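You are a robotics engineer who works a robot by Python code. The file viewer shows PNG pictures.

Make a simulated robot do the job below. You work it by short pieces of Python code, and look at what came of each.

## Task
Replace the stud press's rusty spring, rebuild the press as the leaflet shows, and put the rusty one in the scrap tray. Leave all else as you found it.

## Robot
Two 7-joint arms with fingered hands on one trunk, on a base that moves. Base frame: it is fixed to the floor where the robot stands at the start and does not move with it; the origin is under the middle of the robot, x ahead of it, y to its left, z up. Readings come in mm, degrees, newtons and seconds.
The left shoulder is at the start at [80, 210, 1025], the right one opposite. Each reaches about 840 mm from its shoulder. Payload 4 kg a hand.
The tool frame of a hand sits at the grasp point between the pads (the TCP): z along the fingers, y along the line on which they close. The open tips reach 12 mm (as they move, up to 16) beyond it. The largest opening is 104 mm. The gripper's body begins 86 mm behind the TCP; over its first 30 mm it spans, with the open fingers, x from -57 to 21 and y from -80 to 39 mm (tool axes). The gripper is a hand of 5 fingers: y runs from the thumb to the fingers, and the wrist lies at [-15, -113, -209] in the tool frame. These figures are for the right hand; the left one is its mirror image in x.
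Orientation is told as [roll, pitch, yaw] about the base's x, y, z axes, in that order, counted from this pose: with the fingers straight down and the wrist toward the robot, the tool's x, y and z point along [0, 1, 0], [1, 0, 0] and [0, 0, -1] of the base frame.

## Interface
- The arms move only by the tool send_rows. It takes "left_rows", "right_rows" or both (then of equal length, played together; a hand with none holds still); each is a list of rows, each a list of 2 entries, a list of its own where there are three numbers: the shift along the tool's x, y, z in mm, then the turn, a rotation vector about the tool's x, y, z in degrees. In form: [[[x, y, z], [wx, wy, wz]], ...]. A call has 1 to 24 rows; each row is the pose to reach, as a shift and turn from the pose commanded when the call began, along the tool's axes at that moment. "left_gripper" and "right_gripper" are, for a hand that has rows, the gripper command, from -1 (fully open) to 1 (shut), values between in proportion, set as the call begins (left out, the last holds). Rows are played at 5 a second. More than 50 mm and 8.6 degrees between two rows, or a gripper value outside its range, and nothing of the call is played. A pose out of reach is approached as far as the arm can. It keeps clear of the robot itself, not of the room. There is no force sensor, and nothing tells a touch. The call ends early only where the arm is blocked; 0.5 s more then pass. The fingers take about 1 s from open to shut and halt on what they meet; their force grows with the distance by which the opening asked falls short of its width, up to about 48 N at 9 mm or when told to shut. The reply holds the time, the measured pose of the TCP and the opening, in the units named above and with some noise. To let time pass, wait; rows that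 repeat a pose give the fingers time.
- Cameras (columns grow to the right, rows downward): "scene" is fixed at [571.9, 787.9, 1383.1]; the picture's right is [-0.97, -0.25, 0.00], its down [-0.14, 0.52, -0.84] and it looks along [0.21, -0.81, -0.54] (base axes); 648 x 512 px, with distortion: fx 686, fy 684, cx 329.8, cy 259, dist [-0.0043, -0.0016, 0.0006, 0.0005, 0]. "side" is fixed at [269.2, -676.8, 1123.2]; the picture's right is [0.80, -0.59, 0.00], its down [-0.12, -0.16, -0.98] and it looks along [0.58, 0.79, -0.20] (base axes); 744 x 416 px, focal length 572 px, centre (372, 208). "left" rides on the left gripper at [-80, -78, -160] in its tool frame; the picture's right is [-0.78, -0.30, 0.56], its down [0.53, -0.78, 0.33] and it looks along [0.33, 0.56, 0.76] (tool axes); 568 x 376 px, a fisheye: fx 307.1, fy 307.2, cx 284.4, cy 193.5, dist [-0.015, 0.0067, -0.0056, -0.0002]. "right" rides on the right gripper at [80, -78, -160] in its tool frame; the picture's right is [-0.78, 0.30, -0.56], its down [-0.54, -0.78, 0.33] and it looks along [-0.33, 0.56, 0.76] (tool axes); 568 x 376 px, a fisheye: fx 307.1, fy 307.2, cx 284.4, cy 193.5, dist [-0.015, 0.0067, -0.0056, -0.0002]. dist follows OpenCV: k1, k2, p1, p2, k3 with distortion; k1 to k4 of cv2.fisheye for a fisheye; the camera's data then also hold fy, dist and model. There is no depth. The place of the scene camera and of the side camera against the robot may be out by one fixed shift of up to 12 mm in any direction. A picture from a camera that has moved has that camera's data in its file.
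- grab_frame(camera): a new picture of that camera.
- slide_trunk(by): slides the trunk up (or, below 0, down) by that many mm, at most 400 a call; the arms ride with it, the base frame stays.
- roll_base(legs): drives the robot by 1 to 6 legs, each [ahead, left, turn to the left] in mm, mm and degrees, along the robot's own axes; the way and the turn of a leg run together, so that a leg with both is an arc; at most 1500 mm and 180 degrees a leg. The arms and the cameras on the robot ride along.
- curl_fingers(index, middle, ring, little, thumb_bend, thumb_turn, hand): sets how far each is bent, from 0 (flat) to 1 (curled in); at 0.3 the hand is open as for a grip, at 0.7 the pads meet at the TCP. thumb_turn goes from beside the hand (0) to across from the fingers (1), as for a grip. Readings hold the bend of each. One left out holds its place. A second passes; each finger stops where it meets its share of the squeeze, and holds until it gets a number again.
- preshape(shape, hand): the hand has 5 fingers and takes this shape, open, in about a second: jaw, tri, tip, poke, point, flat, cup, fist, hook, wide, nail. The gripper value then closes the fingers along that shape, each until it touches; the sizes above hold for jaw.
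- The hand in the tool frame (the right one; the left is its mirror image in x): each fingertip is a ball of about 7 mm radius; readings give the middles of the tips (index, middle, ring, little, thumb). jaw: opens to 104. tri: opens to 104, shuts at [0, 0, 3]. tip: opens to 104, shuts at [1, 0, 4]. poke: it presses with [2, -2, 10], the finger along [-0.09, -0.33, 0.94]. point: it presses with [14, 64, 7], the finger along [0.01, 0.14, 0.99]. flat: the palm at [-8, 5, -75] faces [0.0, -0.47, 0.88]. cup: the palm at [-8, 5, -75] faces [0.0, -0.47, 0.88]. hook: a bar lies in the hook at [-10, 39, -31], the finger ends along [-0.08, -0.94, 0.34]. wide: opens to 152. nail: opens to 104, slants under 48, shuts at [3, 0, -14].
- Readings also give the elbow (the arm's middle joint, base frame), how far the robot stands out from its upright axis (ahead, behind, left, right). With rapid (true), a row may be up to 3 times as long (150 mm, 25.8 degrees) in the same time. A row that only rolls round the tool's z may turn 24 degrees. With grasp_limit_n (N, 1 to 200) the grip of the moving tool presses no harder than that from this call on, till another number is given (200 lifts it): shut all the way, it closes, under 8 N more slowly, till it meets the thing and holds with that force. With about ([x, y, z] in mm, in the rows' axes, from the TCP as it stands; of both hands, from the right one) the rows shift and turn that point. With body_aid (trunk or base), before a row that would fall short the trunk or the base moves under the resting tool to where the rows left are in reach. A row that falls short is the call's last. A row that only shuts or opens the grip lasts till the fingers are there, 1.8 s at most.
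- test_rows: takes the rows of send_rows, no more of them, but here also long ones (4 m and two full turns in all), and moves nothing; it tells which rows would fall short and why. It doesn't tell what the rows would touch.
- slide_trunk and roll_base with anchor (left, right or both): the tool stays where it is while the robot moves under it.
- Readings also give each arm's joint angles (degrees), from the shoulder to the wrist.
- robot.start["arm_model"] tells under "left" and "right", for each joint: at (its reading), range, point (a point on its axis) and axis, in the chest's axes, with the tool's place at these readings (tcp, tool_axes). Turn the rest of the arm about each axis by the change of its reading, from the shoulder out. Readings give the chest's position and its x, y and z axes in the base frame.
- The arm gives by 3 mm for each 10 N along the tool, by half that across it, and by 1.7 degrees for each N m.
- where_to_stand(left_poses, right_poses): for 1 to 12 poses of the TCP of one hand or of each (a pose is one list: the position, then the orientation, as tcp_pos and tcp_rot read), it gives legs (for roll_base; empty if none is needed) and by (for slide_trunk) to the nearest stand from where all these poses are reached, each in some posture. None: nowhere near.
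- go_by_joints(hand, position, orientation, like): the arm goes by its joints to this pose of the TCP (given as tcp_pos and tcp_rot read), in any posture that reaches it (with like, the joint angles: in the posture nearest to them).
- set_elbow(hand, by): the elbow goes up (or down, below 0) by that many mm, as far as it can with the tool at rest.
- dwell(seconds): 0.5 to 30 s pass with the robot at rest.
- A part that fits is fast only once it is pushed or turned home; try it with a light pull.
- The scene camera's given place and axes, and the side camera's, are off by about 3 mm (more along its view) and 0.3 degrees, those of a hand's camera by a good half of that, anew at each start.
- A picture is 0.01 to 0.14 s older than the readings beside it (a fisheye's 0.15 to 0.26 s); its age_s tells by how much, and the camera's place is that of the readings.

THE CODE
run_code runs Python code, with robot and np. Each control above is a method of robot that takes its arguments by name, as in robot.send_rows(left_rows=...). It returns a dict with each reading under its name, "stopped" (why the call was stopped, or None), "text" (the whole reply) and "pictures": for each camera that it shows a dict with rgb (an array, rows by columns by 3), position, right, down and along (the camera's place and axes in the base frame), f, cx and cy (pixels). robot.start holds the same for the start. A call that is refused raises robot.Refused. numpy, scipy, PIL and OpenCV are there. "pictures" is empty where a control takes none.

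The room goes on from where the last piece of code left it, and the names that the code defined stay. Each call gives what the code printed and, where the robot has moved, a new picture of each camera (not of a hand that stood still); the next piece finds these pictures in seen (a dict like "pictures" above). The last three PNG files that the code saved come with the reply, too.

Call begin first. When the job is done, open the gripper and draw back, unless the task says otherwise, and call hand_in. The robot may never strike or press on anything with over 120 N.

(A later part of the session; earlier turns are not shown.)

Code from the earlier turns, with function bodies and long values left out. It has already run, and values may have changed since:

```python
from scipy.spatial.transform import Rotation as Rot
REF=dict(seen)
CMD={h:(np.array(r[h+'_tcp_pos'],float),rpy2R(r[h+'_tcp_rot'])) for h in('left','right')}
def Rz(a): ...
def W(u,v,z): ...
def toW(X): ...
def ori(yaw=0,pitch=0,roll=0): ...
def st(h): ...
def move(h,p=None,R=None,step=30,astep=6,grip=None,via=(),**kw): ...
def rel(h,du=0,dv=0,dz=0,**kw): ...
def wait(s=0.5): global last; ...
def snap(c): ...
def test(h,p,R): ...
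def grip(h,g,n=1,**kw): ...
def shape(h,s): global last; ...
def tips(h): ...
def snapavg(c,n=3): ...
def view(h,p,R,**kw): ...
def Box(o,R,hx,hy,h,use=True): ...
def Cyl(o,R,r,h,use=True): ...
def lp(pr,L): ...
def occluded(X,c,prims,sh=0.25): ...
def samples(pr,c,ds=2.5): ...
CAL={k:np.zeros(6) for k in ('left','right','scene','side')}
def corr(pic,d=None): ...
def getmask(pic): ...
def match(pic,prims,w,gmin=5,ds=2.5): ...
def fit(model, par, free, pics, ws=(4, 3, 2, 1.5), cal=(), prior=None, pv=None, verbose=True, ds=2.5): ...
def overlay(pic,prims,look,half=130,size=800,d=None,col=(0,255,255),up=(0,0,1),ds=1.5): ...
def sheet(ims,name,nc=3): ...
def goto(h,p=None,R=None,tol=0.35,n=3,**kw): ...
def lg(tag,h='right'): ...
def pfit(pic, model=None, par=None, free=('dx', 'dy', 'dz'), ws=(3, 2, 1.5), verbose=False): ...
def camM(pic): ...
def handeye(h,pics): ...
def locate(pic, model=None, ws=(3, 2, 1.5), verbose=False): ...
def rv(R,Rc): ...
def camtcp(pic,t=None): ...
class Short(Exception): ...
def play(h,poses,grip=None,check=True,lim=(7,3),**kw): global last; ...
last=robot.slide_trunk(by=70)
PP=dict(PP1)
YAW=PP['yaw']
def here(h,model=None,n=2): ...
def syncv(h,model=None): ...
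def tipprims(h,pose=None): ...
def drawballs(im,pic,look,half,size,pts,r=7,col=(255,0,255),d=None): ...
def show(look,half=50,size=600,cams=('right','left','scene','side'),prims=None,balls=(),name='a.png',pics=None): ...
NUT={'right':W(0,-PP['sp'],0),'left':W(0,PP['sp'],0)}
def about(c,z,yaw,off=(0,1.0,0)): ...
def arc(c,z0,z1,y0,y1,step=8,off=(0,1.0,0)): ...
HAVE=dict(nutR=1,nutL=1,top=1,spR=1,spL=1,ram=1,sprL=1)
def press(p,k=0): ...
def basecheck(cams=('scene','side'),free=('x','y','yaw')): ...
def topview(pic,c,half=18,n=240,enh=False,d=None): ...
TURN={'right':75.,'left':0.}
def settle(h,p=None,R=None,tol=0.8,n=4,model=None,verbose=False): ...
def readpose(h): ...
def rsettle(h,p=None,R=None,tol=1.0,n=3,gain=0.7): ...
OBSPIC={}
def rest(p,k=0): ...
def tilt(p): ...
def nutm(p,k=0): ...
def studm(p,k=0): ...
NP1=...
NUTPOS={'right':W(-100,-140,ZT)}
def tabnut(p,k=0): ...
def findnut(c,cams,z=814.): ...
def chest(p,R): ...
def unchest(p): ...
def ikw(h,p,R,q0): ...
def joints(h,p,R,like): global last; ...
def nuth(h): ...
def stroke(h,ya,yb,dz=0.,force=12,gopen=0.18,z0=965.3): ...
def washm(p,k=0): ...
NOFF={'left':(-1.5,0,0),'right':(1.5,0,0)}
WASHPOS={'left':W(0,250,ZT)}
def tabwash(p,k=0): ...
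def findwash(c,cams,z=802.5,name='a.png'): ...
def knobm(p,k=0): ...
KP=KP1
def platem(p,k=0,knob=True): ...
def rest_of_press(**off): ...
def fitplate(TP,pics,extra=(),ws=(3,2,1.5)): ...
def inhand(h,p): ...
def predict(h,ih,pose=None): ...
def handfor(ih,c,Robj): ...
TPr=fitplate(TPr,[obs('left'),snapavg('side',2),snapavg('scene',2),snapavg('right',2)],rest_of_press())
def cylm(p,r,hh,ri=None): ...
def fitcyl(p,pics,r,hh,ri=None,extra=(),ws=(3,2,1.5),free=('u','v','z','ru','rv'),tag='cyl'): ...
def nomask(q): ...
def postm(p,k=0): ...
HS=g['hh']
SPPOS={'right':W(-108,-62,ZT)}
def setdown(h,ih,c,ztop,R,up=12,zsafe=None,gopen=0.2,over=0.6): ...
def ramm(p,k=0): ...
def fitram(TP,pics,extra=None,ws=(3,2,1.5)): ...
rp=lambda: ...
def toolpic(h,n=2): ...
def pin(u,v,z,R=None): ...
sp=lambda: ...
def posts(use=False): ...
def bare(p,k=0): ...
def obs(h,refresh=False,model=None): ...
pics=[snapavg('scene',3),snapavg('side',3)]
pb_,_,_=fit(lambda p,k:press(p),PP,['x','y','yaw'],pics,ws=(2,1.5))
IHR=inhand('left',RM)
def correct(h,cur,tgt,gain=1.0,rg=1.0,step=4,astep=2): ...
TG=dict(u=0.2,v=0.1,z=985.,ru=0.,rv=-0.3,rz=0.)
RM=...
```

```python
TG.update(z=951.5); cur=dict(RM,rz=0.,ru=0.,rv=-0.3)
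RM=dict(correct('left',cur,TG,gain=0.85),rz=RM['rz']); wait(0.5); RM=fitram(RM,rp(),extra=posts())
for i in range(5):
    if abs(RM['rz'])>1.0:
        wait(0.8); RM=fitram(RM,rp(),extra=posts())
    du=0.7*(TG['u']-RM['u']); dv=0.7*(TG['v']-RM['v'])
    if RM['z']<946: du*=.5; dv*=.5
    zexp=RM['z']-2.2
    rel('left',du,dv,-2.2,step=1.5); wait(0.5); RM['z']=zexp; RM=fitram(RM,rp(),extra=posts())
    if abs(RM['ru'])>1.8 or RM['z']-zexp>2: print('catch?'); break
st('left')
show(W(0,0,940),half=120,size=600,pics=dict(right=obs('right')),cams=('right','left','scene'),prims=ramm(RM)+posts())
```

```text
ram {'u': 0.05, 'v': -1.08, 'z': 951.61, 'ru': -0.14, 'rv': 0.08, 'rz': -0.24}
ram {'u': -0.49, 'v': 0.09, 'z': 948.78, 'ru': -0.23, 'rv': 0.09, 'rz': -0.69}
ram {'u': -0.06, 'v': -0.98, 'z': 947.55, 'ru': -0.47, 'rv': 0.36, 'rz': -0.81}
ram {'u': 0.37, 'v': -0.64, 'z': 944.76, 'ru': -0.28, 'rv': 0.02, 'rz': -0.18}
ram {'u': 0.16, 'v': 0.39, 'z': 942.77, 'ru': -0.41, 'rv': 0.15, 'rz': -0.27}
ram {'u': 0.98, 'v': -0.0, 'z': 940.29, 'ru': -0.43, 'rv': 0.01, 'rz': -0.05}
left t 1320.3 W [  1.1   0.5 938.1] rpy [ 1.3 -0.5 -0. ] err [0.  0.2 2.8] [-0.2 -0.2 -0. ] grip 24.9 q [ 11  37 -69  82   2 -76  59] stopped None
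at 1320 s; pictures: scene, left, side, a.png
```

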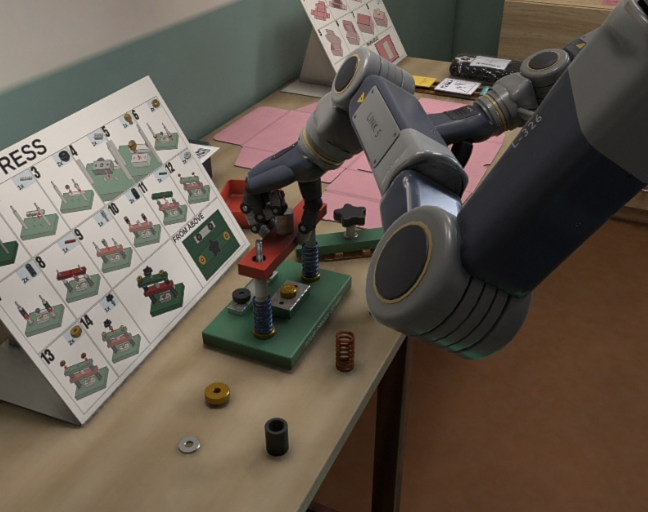

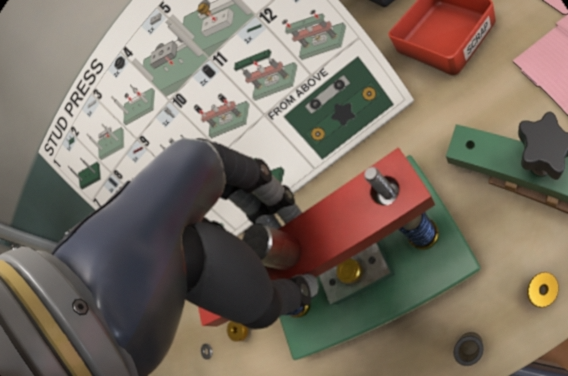

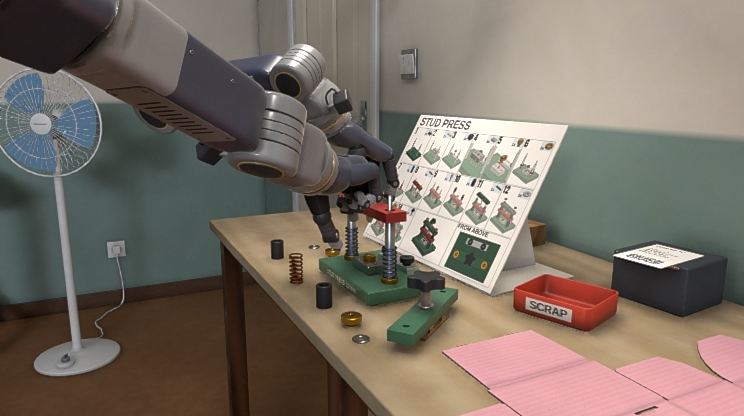

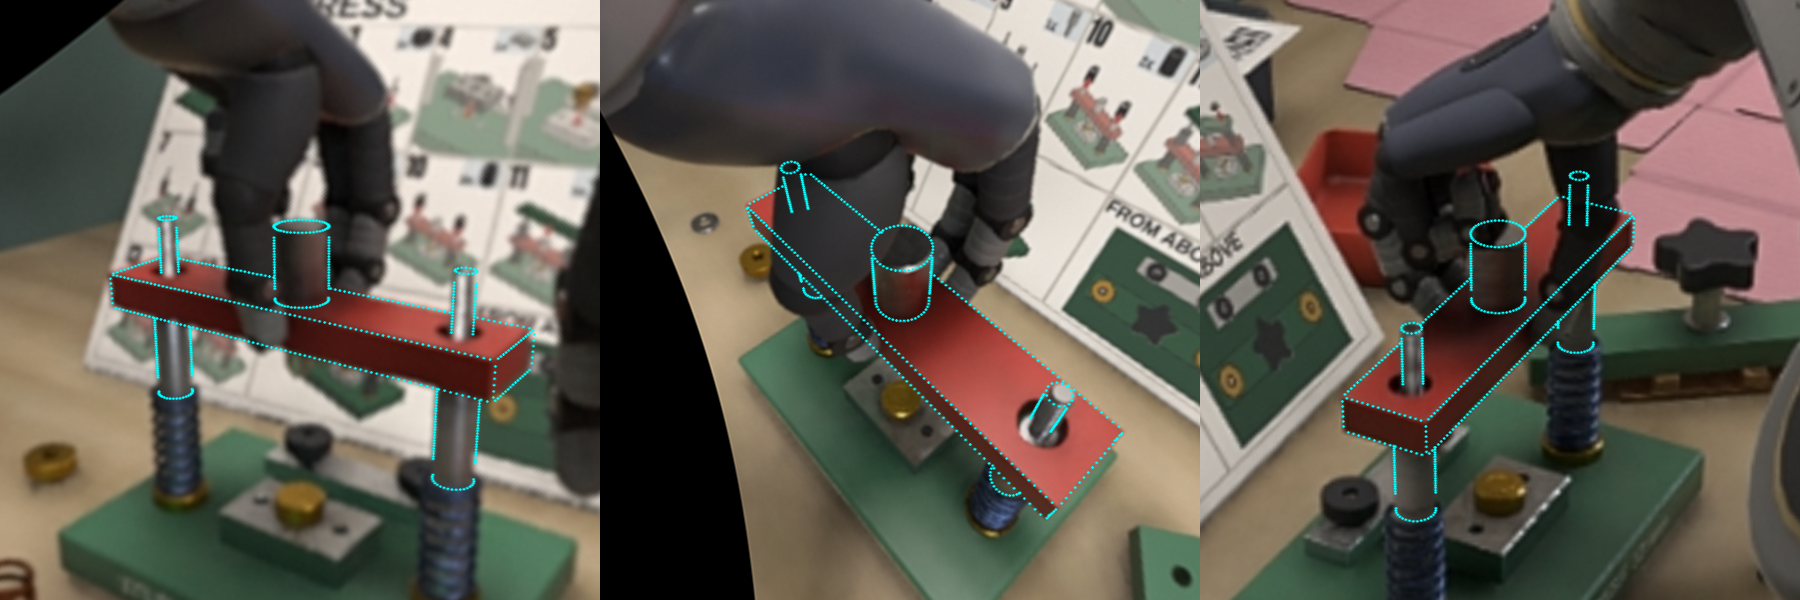

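```python
ok=True
for d in (8,8,8,8,7,4.5):
    zexp=max(RM['z']-d,897.9)
    rel('left',0.4*(TG['u']-RM['u']),0.4*(TG['v']-RM['v']),-d,step=2); wait(0.5); RM['z']=zexp; RM=fitram(RM,rp(),extra=posts())
    if abs(RM['ru'])>2.5 or RM['z']-zexp>2.5: print('catch?'); ok=False; break
st('left')
if ok and RM['z']<899:
    grip('left',0.02); wait(); RM=fitram(RM,rp(),extra=posts())
    rel('left',dz=45,step=8); rel('left',dz=80,step=20); wait(); HAVE['ram']=1
    RM=fitram(RM,rp(),extra=posts())
show(W(0,0,900),half=120,size=600,pics=dict(right=obs('right')),cams=('right','left','scene'),prims=ramm(RM)+posts())
```

```text
ram {'u': 0.61, 'v': -0.11, 'z': 931.51, 'ru': -1.53, 'rv': 0.17, 'rz': -0.02}
ram {'u': 0.05, 'v': -0.31, 'z': 923.81, 'ru': -0.92, 'rv': -0.19, 'rz': -0.02}
ram {'u': 0.05, 'v': 0.7, 'z': 915.52, 'ru': -3.22, 'rv': 0.0, 'rz': -0.29}
catch?
left t 1325.9 W [  2.2   0.6 912.1] rpy [ 1.2 -0.5 -0.1] err [ 1.5 -0.1  0.8] [-0.3 -0.2 -0.1] grip 24.9 q [ 12  35 -71  78   0 -72  60] stopped None
at 1326 s; pictures: scene, left, side, a.png
```

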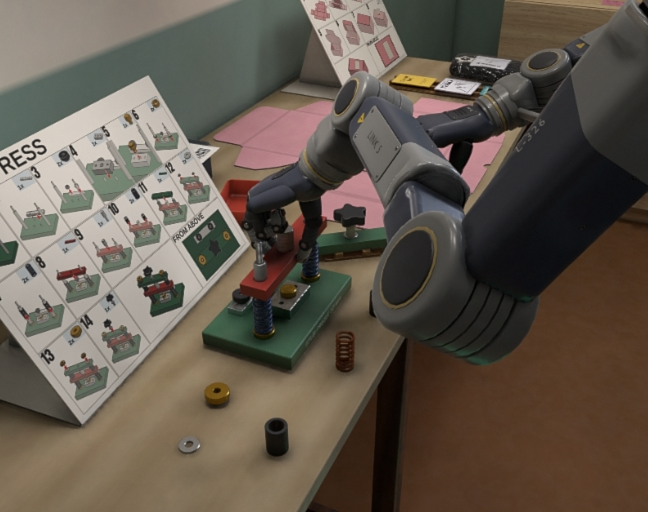

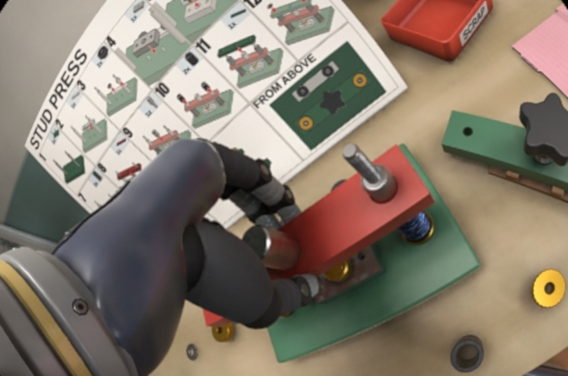

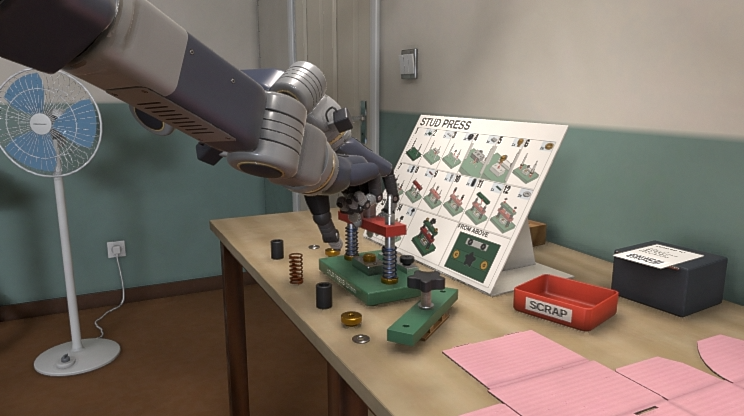

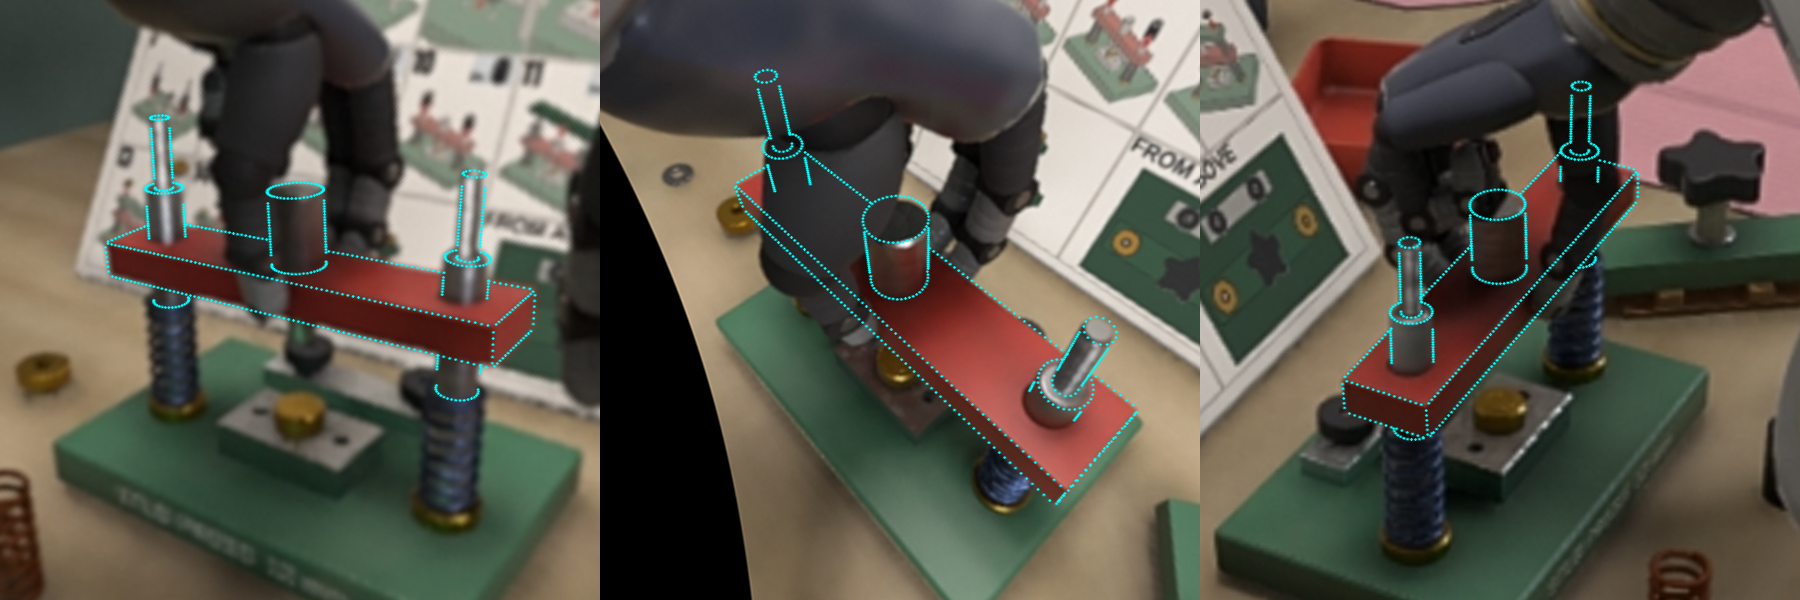

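```python
rel('left',0,-1.0,0.5); wait(0.8); RM=fitram(RM,rp(),extra=posts())
ok=True
for i in range(8):
    d=min(3.5,RM['z']-897.9+1.2)
    zexp=max(RM['z']-d,897.9)
    rel('left',0.3*(TG['u']-RM['u']),0.4*(-0.1-RM['v']),-d,step=1.5); wait(0.5); RM['z']=zexp; RM=fitram(RM,rp(),extra=posts())
    if abs(RM['ru'])>4.5 or RM['z']-zexp>2.5: print('catch?'); ok=False; break
    if RM['z']<898.5: break
st('left')
if ok and RM['z']<899:
    grip('left',0.02); wait(); RM=fitram(RM,rp(),extra=posts())
    rel('left',dz=45,step=8); rel('left',dz=80,step=20); wait(); HAVE['ram']=1
    RM=fitram(RM,rp(),extra=posts())
show(W(0,0,900),half=120,size=600,pics=dict(right=obs('right')),cams=('right','left','scene'),prims=ramm(RM)+posts())
```

```text
ram {'u': -0.05, 'v': 0.88, 'z': 915.49, 'ru': -1.13, 'rv': -0.24, 'rz': 0.06}
ram {'u': 0.16, 'v': 0.09, 'z': 912.81, 'ru': -1.73, 'rv': 0.34, 'rz': -0.28}
ram {'u': 0.11, 'v': 0.14, 'z': 909.13, 'ru': -1.99, 'rv': 0.09, 'rz': -0.38}
ram {'u': 0.15, 'v': 0.11, 'z': 906.39, 'ru': -2.26, 'rv': -0.07, 'rz': -0.57}
ram {'u': 0.63, 'v': -0.61, 'z': 902.39, 'ru': -1.14, 'rv': 0.28, 'rz': -0.21}
ram {'u': 0.26, 'v': -0.64, 'z': 898.89, 'ru': -0.37, 'rv': 0.23, 'rz': -0.23}
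ram {'u': 0.28, 'v': -0.61, 'z': 898.95, 'ru': -0.43, 'rv': 0.12, 'rz': -0.3}
ram {'u': 0.21, 'v': 0.63, 'z': 899.0, 'ru': -0.36, 'rv': 0.19, 'rz': -0.27}
left t 1336.2 W [  1.3  -1.1 895.5] rpy [ 1.2 -0.8  0.1] err [ 0.6 -0.4  7.9] [-0.3 -0.5  0.1] grip 25.5 q [ 11  34 -71  75  -1 -69  62] stopped None
Traceback (most recent call last):
  File "code81", line 7, in <module>
    rel('left',0.3*(TG['u']-RM['u']),0.4*(-0.1-RM['v']),-d,step=1.5); wait(0.5); RM['z']=zexp; RM=fitram(RM,rp(),extra=posts())
    ~~~^^^^^^^^^^^^^^^^^^^^^^^^^^^^^^^^^^^^^^^^^^^^^^^^^^^^^^^^^^^^^
  File "code7", line 40, in rel
    def rel(h,du=0,dv=0,dz=0,**kw): return move(h,CMD[h][0]+Rz(YAW)@np.array([du,dv,dz],float),**kw)
                                           ~~~~^^^^^^^^^^^^^^^^^^^^^^^^^^^^^^^^^^^^^^^^^^^^^^^^^^^^^
  File "code7", line 39, in move
    return play(h,poses,grip,**kw)
  File "code20", line 16, in play
    st(h); sync(h); raise Short('off by %.1f mm %.1f deg: %s'%(e,an,last['text'][:300]))
                    ^^^^^^^^^^^^^^^^^^^^^^^^^^^^^^^^^^^^^^^^^^^^^^^^^^^^^^^^^^^^^^^^^^^^
Short: off by 8.0 mm 0.6 deg: t: 1336.2
left_tcp_pos: [813.2, 68.2, 895.5]
left_tcp_rot: [1.2, -0.8, -9.3]
left_grip_width: 25.5
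left_shape: tri
left_bend: [0.6, 0.6, 1.0, 1.0, 0.58, 1.0]
left_fingertips: [[-7.9, 21.1, 2.0], [8.7, 21.1, 3.8], [24.6, -4.7, -65.6], [37.5, -6.6, -69.2], [-0.1, -23.4, 3.7]]
left_joint angles: [10.6,
at 1336 s; pictures: scene, left, side
```

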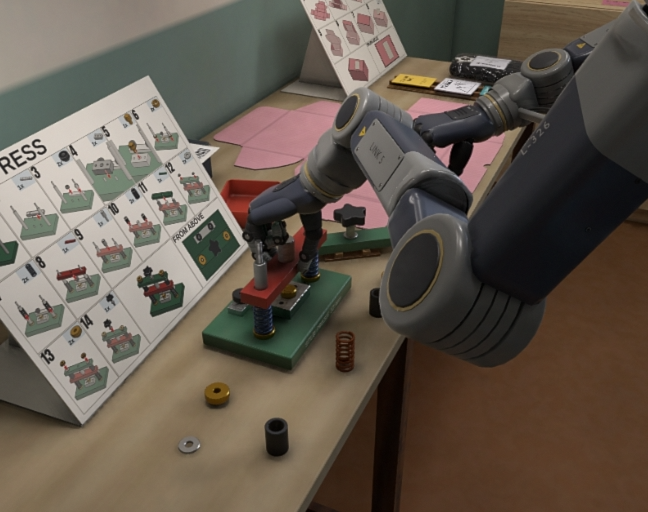

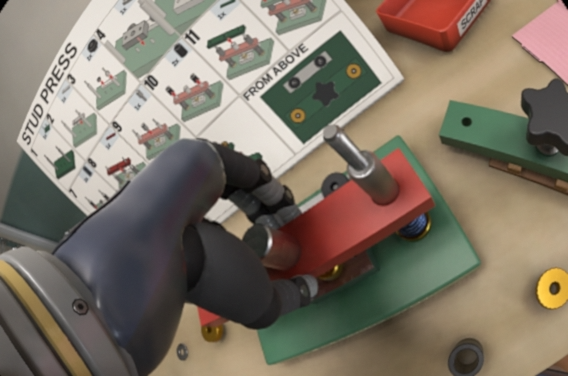

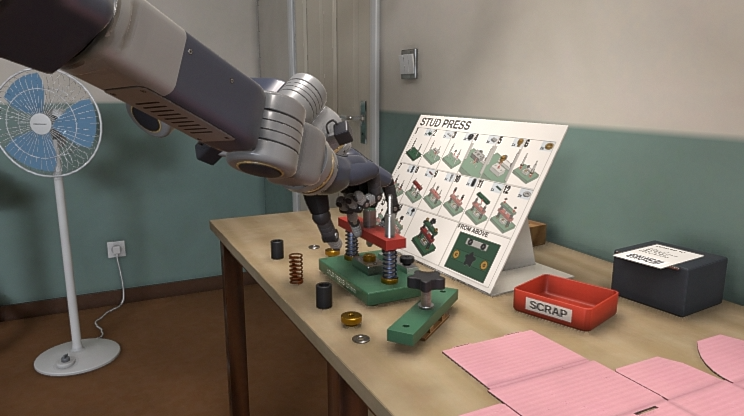

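```python
last=robot.send_rows(left_rows=[[[0,0,-3],[0,0,0]],[[0,0,-6],[0,0,0]]]); wait(); st('left')
last=robot.send_rows(left_rows=[[[0,0,0],[0,0,0]]],left_gripper=0.02); wait(); CMD['left']=readpose('left'); st('left')
rel('left',dz=45,step=8); rel('left',dz=80,step=20); HAVE['ram']=1
move('left',W(-60,200,1020),ori(-10)); wait()
move('right',W(-90,-150,1020),ori(15,-5)); wait()
R_=dict(u=0.,v=0.,z=898.,ru=0.,rv=0.,rz=0.)
old=dict(HAVE); HAVE.update(top=1,spL=1,spR=1,nutL=1,nutR=1); exo=rest_of_press(ram=0); HAVE.update(old)
print('start'); _=fitram(R_,[REF['scene'],REF['side']],extra=exo)
now=[snapavg('scene',3),snapavg('side',3)]
print('now'); RM=fitram(R_,now,extra=posts())
sheet([overlay(q,[],W(0,0,890),half=110,size=700) for q in (REF['scene'],now[0],REF['side'],now[1])],'a.png',2)
```

```text
left t 1337.3 W [  1.4   0.5 896.3] rpy [ 1.4 -0.5  0.1] err [0.2 1.5 0.8] [0.2 0.3 0. ] grip 25.4 q [ 11  34 -71  76  -1 -69  61] stopped None
left t 1339.3 W [  1.7   0.2 896.1] rpy [ 1.4 -0.5  0.1] err [0.1 0.7 0.2] [0. 0. 0.] grip 51.5 q [ 11  34 -71  76  -1 -69  61] stopped None
start
ram {'u': 0.85, 'v': 0.46, 'z': 897.9, 'ru': -0.23, 'rv': 1.41, 'rz': -0.26}
now
ram {'u': 0.37, 'v': 0.63, 'z': 898.14, 'ru': -0.12, 'rv': -0.54, 'rz': -0.08}
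at 1347 s; pictures: scene, right, left, side, a.png
```

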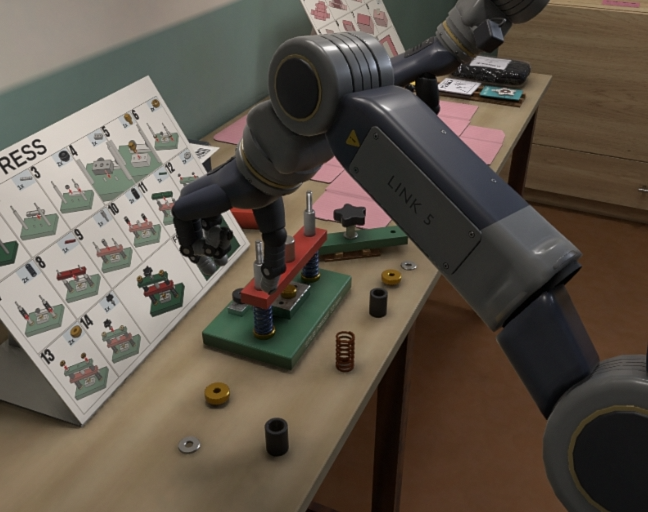

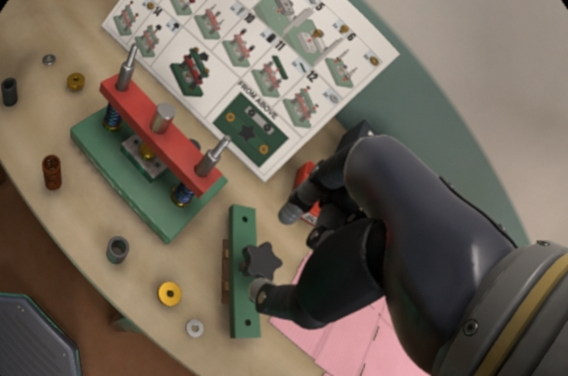

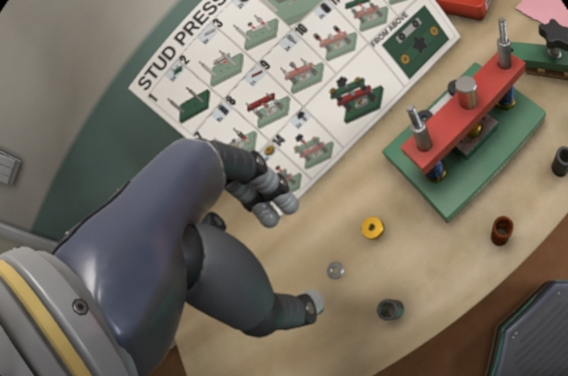

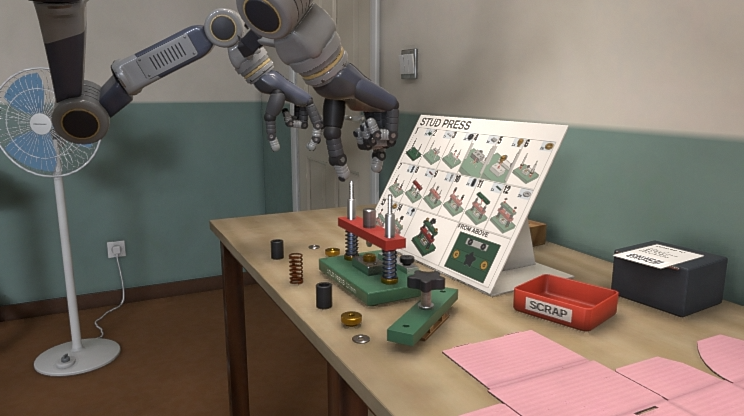

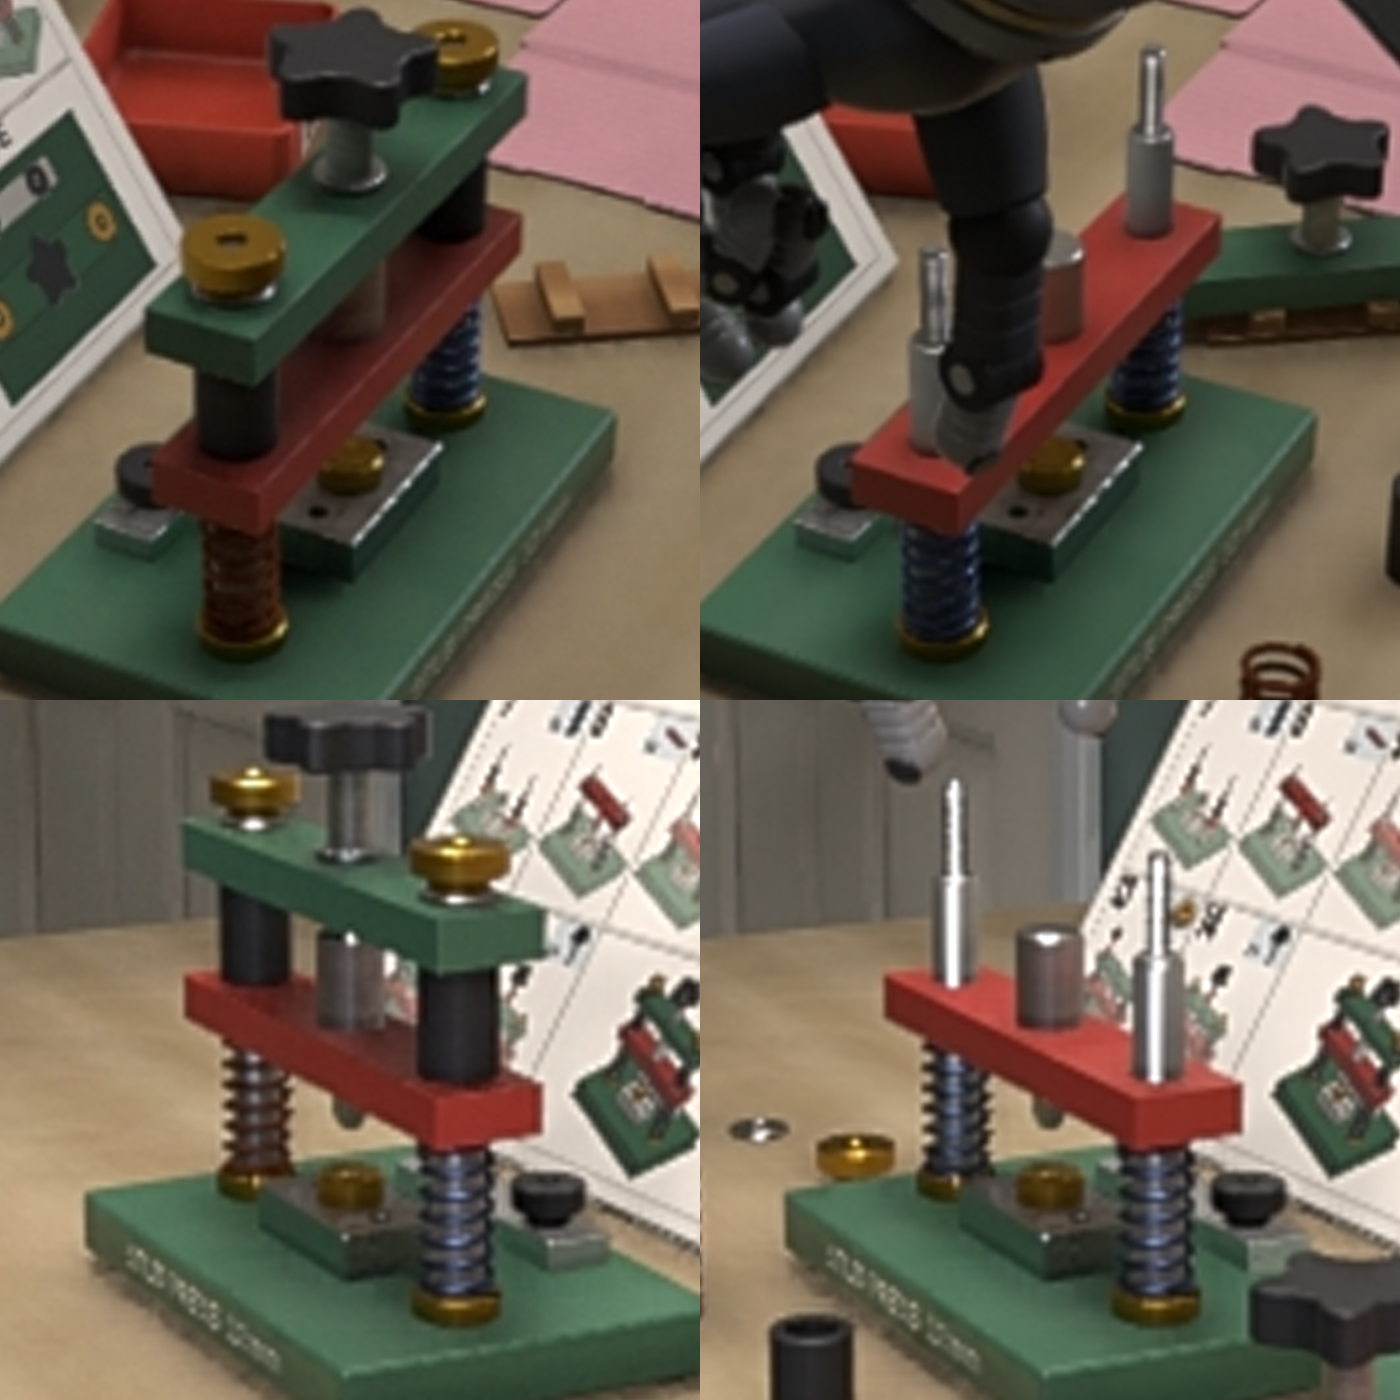

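```python
import inspect
names=['W','toW','ori','meas','readpose','sync','st','move','rel','play','grip','shape','rsettle','about','arc','snap','snapavg','obs','show','fit','fitcyl','cylm','inhand','predict','handfor','correct','setdown','posts','basecheck','rest_of_press']
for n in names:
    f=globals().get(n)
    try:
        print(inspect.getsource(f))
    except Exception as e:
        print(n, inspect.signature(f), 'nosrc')
st()
```

```text
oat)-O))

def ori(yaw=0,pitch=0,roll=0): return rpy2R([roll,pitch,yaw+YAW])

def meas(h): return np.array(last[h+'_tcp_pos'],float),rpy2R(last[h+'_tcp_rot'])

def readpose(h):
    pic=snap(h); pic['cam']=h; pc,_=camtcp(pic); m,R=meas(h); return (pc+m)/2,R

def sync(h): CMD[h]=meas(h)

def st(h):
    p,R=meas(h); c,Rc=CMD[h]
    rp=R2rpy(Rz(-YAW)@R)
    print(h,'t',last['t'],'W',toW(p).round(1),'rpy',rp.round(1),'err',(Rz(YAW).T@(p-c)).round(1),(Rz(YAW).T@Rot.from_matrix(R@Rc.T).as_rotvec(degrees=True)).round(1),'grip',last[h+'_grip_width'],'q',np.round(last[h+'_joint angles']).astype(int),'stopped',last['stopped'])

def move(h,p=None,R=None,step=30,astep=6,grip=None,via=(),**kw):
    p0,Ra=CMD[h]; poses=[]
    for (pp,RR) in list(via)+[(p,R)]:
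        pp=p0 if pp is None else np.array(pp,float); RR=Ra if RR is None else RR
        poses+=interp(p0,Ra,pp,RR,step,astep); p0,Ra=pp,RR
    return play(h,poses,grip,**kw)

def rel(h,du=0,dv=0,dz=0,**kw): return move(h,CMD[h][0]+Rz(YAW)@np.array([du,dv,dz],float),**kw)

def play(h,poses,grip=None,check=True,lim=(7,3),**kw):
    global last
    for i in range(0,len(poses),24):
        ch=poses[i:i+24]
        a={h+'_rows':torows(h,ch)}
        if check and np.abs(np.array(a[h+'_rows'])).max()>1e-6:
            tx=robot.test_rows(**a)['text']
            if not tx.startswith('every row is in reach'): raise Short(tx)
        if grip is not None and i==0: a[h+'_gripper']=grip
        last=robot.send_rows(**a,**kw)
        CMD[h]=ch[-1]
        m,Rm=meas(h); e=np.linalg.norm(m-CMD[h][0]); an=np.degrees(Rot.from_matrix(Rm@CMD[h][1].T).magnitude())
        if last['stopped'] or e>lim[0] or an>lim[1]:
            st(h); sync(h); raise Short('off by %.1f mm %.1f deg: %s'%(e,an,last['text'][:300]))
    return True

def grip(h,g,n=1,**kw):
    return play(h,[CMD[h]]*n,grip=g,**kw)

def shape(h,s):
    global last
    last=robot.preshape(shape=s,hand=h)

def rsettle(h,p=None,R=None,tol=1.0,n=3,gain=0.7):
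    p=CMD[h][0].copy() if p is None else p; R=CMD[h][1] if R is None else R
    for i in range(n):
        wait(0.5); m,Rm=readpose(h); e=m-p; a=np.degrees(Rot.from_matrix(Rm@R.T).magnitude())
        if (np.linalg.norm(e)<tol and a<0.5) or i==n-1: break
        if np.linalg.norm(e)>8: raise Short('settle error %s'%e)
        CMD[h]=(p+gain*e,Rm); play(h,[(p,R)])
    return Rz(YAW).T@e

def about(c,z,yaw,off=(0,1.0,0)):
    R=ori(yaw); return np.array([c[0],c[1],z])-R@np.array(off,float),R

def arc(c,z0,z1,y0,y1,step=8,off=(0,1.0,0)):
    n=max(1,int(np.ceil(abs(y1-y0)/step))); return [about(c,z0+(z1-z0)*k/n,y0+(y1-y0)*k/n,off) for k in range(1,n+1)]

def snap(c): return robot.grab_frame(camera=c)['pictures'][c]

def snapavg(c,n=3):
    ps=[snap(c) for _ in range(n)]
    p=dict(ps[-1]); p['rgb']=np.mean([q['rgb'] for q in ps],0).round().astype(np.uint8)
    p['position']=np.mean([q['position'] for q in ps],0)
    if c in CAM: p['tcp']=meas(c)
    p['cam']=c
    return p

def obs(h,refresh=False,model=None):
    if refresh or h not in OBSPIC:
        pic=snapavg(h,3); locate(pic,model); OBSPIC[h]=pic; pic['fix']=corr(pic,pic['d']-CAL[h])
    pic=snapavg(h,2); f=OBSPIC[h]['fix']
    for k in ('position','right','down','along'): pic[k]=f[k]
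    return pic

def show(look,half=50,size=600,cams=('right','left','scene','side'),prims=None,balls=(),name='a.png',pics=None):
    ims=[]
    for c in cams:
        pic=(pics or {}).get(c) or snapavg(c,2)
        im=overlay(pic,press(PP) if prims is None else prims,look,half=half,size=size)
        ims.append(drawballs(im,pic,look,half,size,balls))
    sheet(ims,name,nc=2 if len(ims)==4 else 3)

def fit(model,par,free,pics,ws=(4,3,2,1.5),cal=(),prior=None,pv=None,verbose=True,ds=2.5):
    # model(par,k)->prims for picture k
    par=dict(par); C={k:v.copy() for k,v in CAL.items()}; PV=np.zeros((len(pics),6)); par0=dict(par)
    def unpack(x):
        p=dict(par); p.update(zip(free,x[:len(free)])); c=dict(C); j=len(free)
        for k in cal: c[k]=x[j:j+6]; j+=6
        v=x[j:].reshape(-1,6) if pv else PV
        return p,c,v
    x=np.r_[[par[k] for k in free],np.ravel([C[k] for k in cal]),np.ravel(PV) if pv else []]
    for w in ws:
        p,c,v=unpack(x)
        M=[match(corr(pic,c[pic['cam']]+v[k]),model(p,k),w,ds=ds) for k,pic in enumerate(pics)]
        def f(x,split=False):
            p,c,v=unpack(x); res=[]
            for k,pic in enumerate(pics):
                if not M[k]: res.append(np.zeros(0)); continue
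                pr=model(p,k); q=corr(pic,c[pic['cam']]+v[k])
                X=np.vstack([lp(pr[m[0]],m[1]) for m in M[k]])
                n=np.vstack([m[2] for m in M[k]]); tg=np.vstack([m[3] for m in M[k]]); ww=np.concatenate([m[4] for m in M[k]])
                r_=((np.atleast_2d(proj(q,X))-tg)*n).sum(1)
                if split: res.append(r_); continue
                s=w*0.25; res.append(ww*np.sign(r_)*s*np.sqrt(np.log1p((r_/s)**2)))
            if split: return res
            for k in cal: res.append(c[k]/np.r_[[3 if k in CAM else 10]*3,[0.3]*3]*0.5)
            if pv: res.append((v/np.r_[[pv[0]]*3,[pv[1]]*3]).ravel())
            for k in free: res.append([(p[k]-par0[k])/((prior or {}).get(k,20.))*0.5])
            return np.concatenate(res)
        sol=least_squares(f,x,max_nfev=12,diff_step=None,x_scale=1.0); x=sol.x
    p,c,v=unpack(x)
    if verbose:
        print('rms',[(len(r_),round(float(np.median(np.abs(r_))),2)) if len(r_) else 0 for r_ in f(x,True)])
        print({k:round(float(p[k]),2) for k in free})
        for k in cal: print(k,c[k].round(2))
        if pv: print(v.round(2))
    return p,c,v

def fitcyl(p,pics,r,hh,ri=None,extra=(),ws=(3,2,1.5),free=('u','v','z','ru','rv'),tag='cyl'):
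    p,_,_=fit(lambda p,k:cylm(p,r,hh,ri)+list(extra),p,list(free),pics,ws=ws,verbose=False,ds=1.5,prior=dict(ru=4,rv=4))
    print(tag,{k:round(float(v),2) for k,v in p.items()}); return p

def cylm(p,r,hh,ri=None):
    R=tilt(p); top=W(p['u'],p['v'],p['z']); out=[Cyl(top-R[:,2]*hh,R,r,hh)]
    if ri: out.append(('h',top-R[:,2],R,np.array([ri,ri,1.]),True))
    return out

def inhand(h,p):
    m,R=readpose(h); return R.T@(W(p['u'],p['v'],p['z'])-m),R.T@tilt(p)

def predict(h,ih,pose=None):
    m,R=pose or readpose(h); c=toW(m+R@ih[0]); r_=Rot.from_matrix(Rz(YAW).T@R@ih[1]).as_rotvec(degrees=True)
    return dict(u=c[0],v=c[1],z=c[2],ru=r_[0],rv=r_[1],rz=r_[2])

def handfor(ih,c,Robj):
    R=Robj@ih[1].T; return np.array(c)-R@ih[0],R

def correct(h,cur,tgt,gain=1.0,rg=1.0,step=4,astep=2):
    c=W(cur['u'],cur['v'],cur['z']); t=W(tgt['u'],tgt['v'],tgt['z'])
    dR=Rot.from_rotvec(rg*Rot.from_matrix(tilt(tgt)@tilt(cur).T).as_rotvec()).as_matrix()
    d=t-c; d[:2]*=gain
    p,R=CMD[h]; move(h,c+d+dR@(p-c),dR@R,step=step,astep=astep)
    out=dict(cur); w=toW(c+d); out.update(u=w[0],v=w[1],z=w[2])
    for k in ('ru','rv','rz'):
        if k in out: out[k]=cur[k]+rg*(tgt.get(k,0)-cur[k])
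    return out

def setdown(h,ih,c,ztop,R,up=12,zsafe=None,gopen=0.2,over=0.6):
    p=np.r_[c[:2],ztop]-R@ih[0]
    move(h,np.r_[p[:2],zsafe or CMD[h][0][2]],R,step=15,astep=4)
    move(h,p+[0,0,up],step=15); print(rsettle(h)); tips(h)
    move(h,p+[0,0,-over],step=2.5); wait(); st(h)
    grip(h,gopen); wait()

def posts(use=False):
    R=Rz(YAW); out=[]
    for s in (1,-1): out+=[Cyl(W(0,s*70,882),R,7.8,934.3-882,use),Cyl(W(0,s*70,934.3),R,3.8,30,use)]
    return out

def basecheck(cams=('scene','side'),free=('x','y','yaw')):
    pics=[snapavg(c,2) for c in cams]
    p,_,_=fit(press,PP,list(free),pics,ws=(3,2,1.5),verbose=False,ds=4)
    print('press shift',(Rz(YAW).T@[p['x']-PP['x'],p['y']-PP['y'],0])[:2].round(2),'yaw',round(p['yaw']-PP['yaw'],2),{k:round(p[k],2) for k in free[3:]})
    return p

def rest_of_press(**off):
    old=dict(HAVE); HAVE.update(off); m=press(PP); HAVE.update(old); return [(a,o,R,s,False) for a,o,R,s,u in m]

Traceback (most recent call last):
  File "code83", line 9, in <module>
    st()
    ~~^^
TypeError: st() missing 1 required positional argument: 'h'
at 1347 s; pictures: none, as the robot has not moved
```

```python
print(PP,HAVE,SPPOS,NUTPOS,WASHPOS,NUT,NOFF,TPr,HS,NP1,KP,TURN)
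wait(0.5); st('left'); st('right')
```

```text
{'x': np.float64(812.0967826045079), 'y': np.float64(69.45135029366561), 'yaw': np.float64(-9.368155549869018), 'sp': np.float64(70.18879520446342), 'pl': np.float64(89.84513707670334), 'pw': np.float64(17.927808163883316), 'zt': np.float64(950.0468308781492), 'tt': np.float64(15.217755747925468), 'zr': np.float64(897.8577238010084), 'tr': np.float64(15.290375656582281), 'zb': np.float64(823.1135630297713), 'tb': 24.0, 'bl': np.float64(99.35185364729018), 'bw': np.float64(64.82272205217735), 'bu': np.float64(12.236918527662633), 'rn': np.float64(14.339026980124169), 'zn': np.float64(966.842421579111), 'hn': np.float64(8.170862295082795), 'rh': 8.0, 'rs': np.float64(11.90561821860663), 'rp': np.float64(10.763043325599034), 'hp': 32.0, 'rk': 6.5, 'zk': 981.0, 'rc': np.float64(13.370496708601996), 'hc': np.float64(6.64261407775797), 'rho': 4.0, 'dnR': np.float64(7.37375198066177), 'dnL': np.float64(8.351826478975875)} {'nutR': 0, 'nutL': 0, 'top': 0, 'spR': 0, 'spL': 0, 'ram': 1, 'sprL': 1} {'right': array([695.64,  25.76, 800.  ]), 'left': array([755.8 , 295.75, 800.  ])} {'right': array([690.89, -52.44, 800.  ]), 'left': array([847.92, 241.89, 800.  ])} {'left': array([850.31, 316.92, 800.  ]), 'right': array([ 672.5, -103. ,  800. ])} {'right': array([800.67,   0.2 ,   0.  ]), 'left': array([823.52, 138.7 ,   0.  ])} {'left': (-1.5, 0, 0), 'right': (1.5, 0, 0)} {'u': np.float64(-10.906775382316951), 'v': np.float64(-193.88093780389386), 'z': np.float64(827.9801610465914), 'ru': np.float64(-0.15651711024169204), 'rv': np.float64(-0.2433510515846472), 'rz': np.float64(-53.15552689203043)} 34.83416698533106 {'u': np.float64(-0.040649560411107344), 'v': np.float64(-69.43583938553417), 'z': np.float64(996.5652256659075), 'ru': np.float64(-2.5309150845684716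), 'rv': np.float64(-0.3540163915227784), 'hn': np.float64(9.139954463030184), 'rn': np.float64(14.128332270809956), 'ht': np.float64(13.218261332568707), 'rh': np.float64(8.367684425422047), 'ri': np.float64(4.076852147697163), 'wu': np.float64(1.09324127836751), 'wv': np.float64(-71.20516962436334), 'su': np.float64(0.3848557114014104), 'sv': np.float64(-69.89586317032514), 'rw': np.float64(12.046496070551935), 'hw': np.float64(2.1367999524122006), 'rs': np.float64(4.21760160803596), 'hs': np.float64(10.422647851937345)} {'rl': np.float64(20.025615586775018), 'r': np.float64(6.220503013411131), 'a': np.float64(0.3013128075270384), 'z0': np.float64(981.892314023129), 'z1': np.float64(995.9668433640684)} {'right': 1705.0, 'left': 1600.0}
left t 1347.9 W [ -57.1  202.9 1019.2] rpy [ 0.   0.  -9.9] err [ 2.9  2.9 -0.8] [-0.   0.   0.1] grip 51.5 q [ 69  28 -78 114  23 -80  11] stopped None
right t 1347.9 W [ -88.8 -150.3 1020.8] rpy [ 0.4 -5.  14.8] err [ 1.2 -0.3  0.8] [ 0.4  0.1 -0.2] grip 40.2 q [  47   99 -132  122   15  -45  105] stopped None
at 1348 s; pictures: scene, side
```

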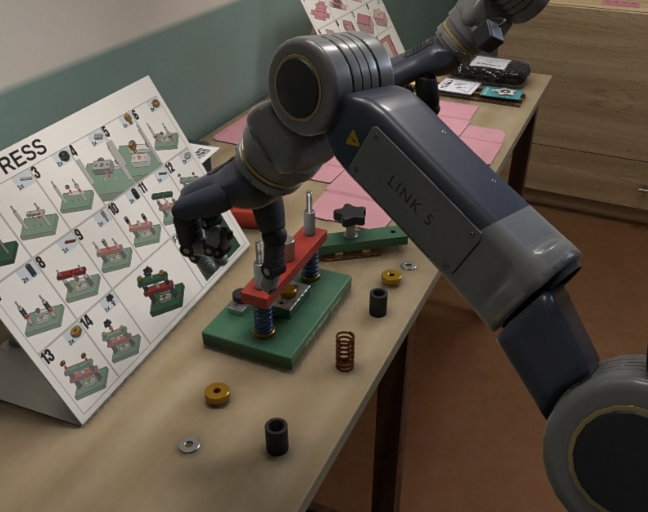

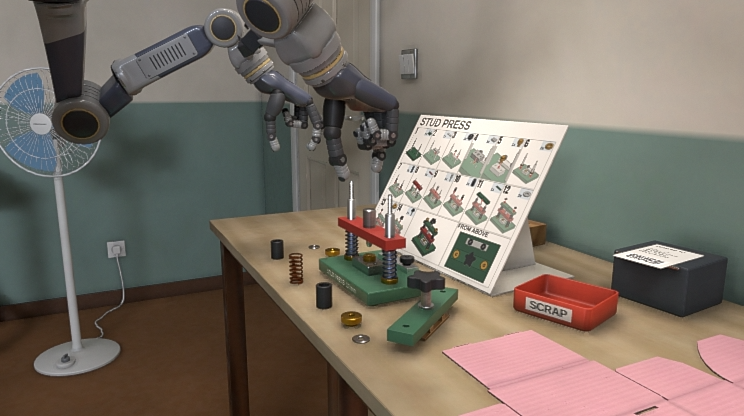

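```python
shape('right','tri'); grip('right',0.22,grasp_limit_n=8)
grip('left',0.22,grasp_limit_n=8)
c=SPPOS['left']
move('left',*about(c,900,-10),step=25); print(rsettle('left')); st('left')
w=toW(c)
pics=[snapavg(k,2) for k in ('left','scene','side')]
SL=fitcyl(dict(u=w[0],v=w[1],z=800+HS,ru=0,rv=0),pics,12,HS,8,ws=(4,3,2,1.5),free=('u','v','z'))
sheet([overlay(q,cylm(SL,12,HS,8),W(SL['u'],SL['v'],820),half=40,size=500) for q in pics],'a.png')
```

```text
[-0.01 -0.82 -0.46]
left t 1356.5 W [-92.6 213.7 900. ] rpy [  0.1   0.  -10.4] err [ 0.7 -0.6  0. ] [ 0.1 -0.  -0.4] grip 41.4 q [  96   33 -117  105   19  -53   17] stopped None
cyl {'u': -92.66, 'v': 214.65, 'z': 834.63, 'ru': 0.0, 'rv': 0.0}
at 1357 s; pictures: scene, left, side, a.png
```

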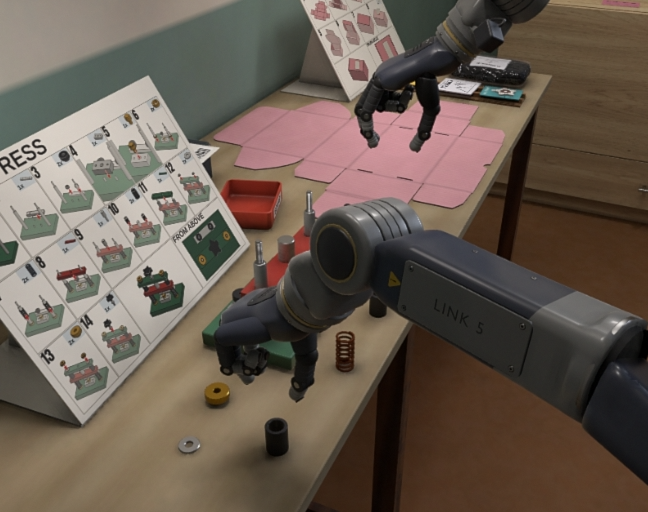

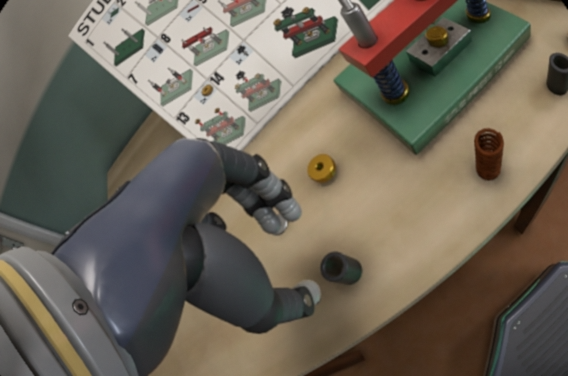

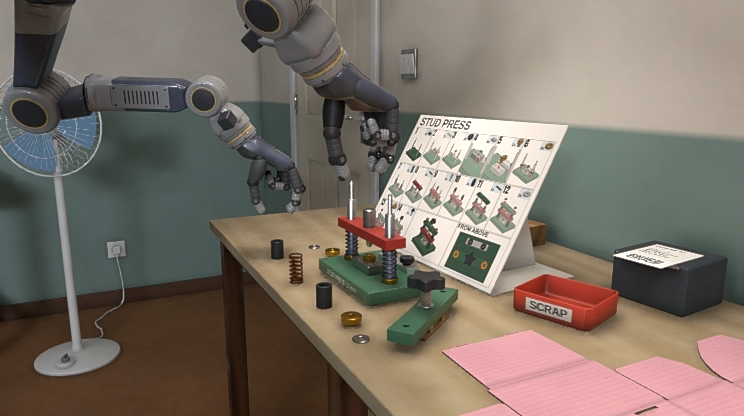

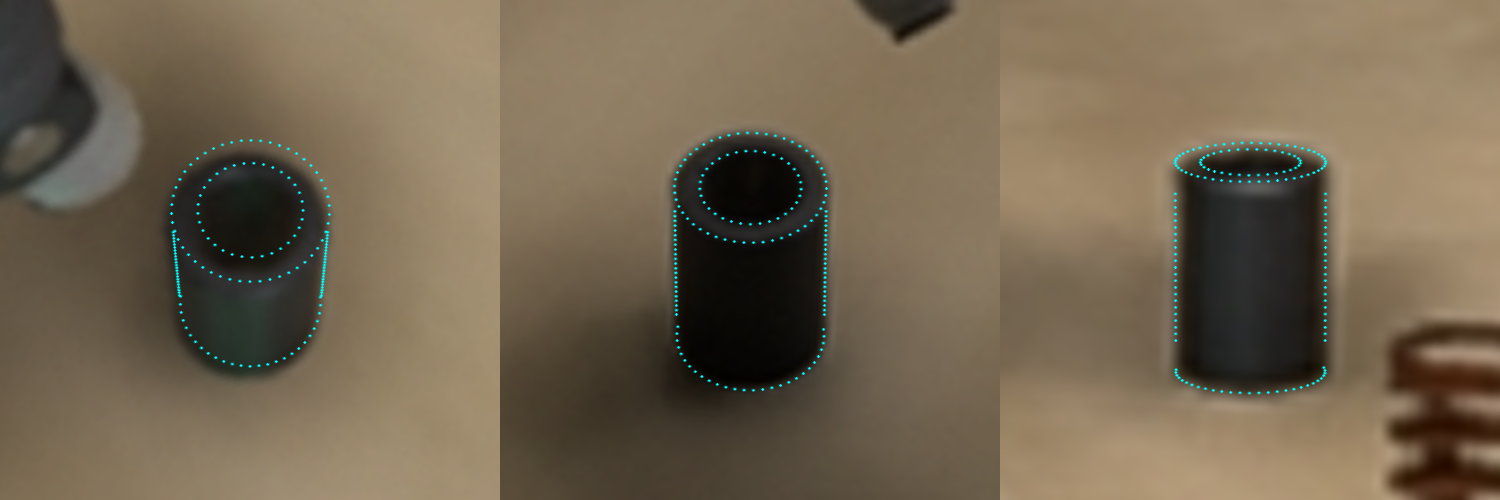

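```python
c=W(SL['u'],SL['v'],800); SPPOS['left']=c
move('left',*about(c,850,-10),step=15); print(rsettle('left'))
move('left',*about(c,828,-10),step=8); print(rsettle('left')); tips('left')
grip('left',1,grasp_limit_n=8); wait(); tips('left'); st('left')
rel('left',dz=30,step=8); wait(); st('left')
pics=[snapavg(k,2) for k in ('left','scene','side')]
S1=fitcyl(dict(SL,z=SL['z']+30),pics,12,HS,8,ws=(4,3,2,1.5))
sheet([overlay(q,cylm(S1,12,HS,8),W(S1['u'],S1['v'],850),half=40,size=500) for q in pics],'a.png')
ihL=inhand('left',S1); print(ihL[0])
```

```text
[ 0.22 -0.38  0.18]
[0.67 0.97 0.03]
tri 41.4 [0.55, 0.54, 0.95, 0.96, 0.54, 1.0] [[-9.0, 26.8, 4.5], [8.8, 27.6, 3.5], [25.0, -7.6, -55.6], [36.6, -7.6, -61.3], [0.1, -27.9, 2.8]]
tri 19.0 [0.64, 0.65, 0.99, 1.0, 0.62, 1.0] [[-7.9, 16.0, 4.7], [8.7, 13.9, 3.7], [24.4, -7.2, -61.6], [35.7, -7.8, -67.0], [0.0, -19.1, 2.3]]
left t 1365.6 W [-93.9 216.4 827.7] rpy [  0.    0.2 -10.4] err [-0.2  1.5 -0.3] [ 0.   0.2 -0.4] grip 19.0 q [  92   34 -123   92   14  -39   25] stopped None
left t 1367.3 W [-93.4 216.6 860.7] rpy [  0.    0.2 -10.4] err [0.2 1.8 2.7] [ 0.   0.2 -0.4] grip 18.0 q [  92   37 -121   98   17  -44   25] stopped None
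cyl {'u': -92.8, 'v': 214.92, 'z': 865.64, 'ru': 0.45, 'rv': 1.27}
[-1.89  0.46 -5.92]
at 1367 s; pictures: scene, left, side, a.png
```

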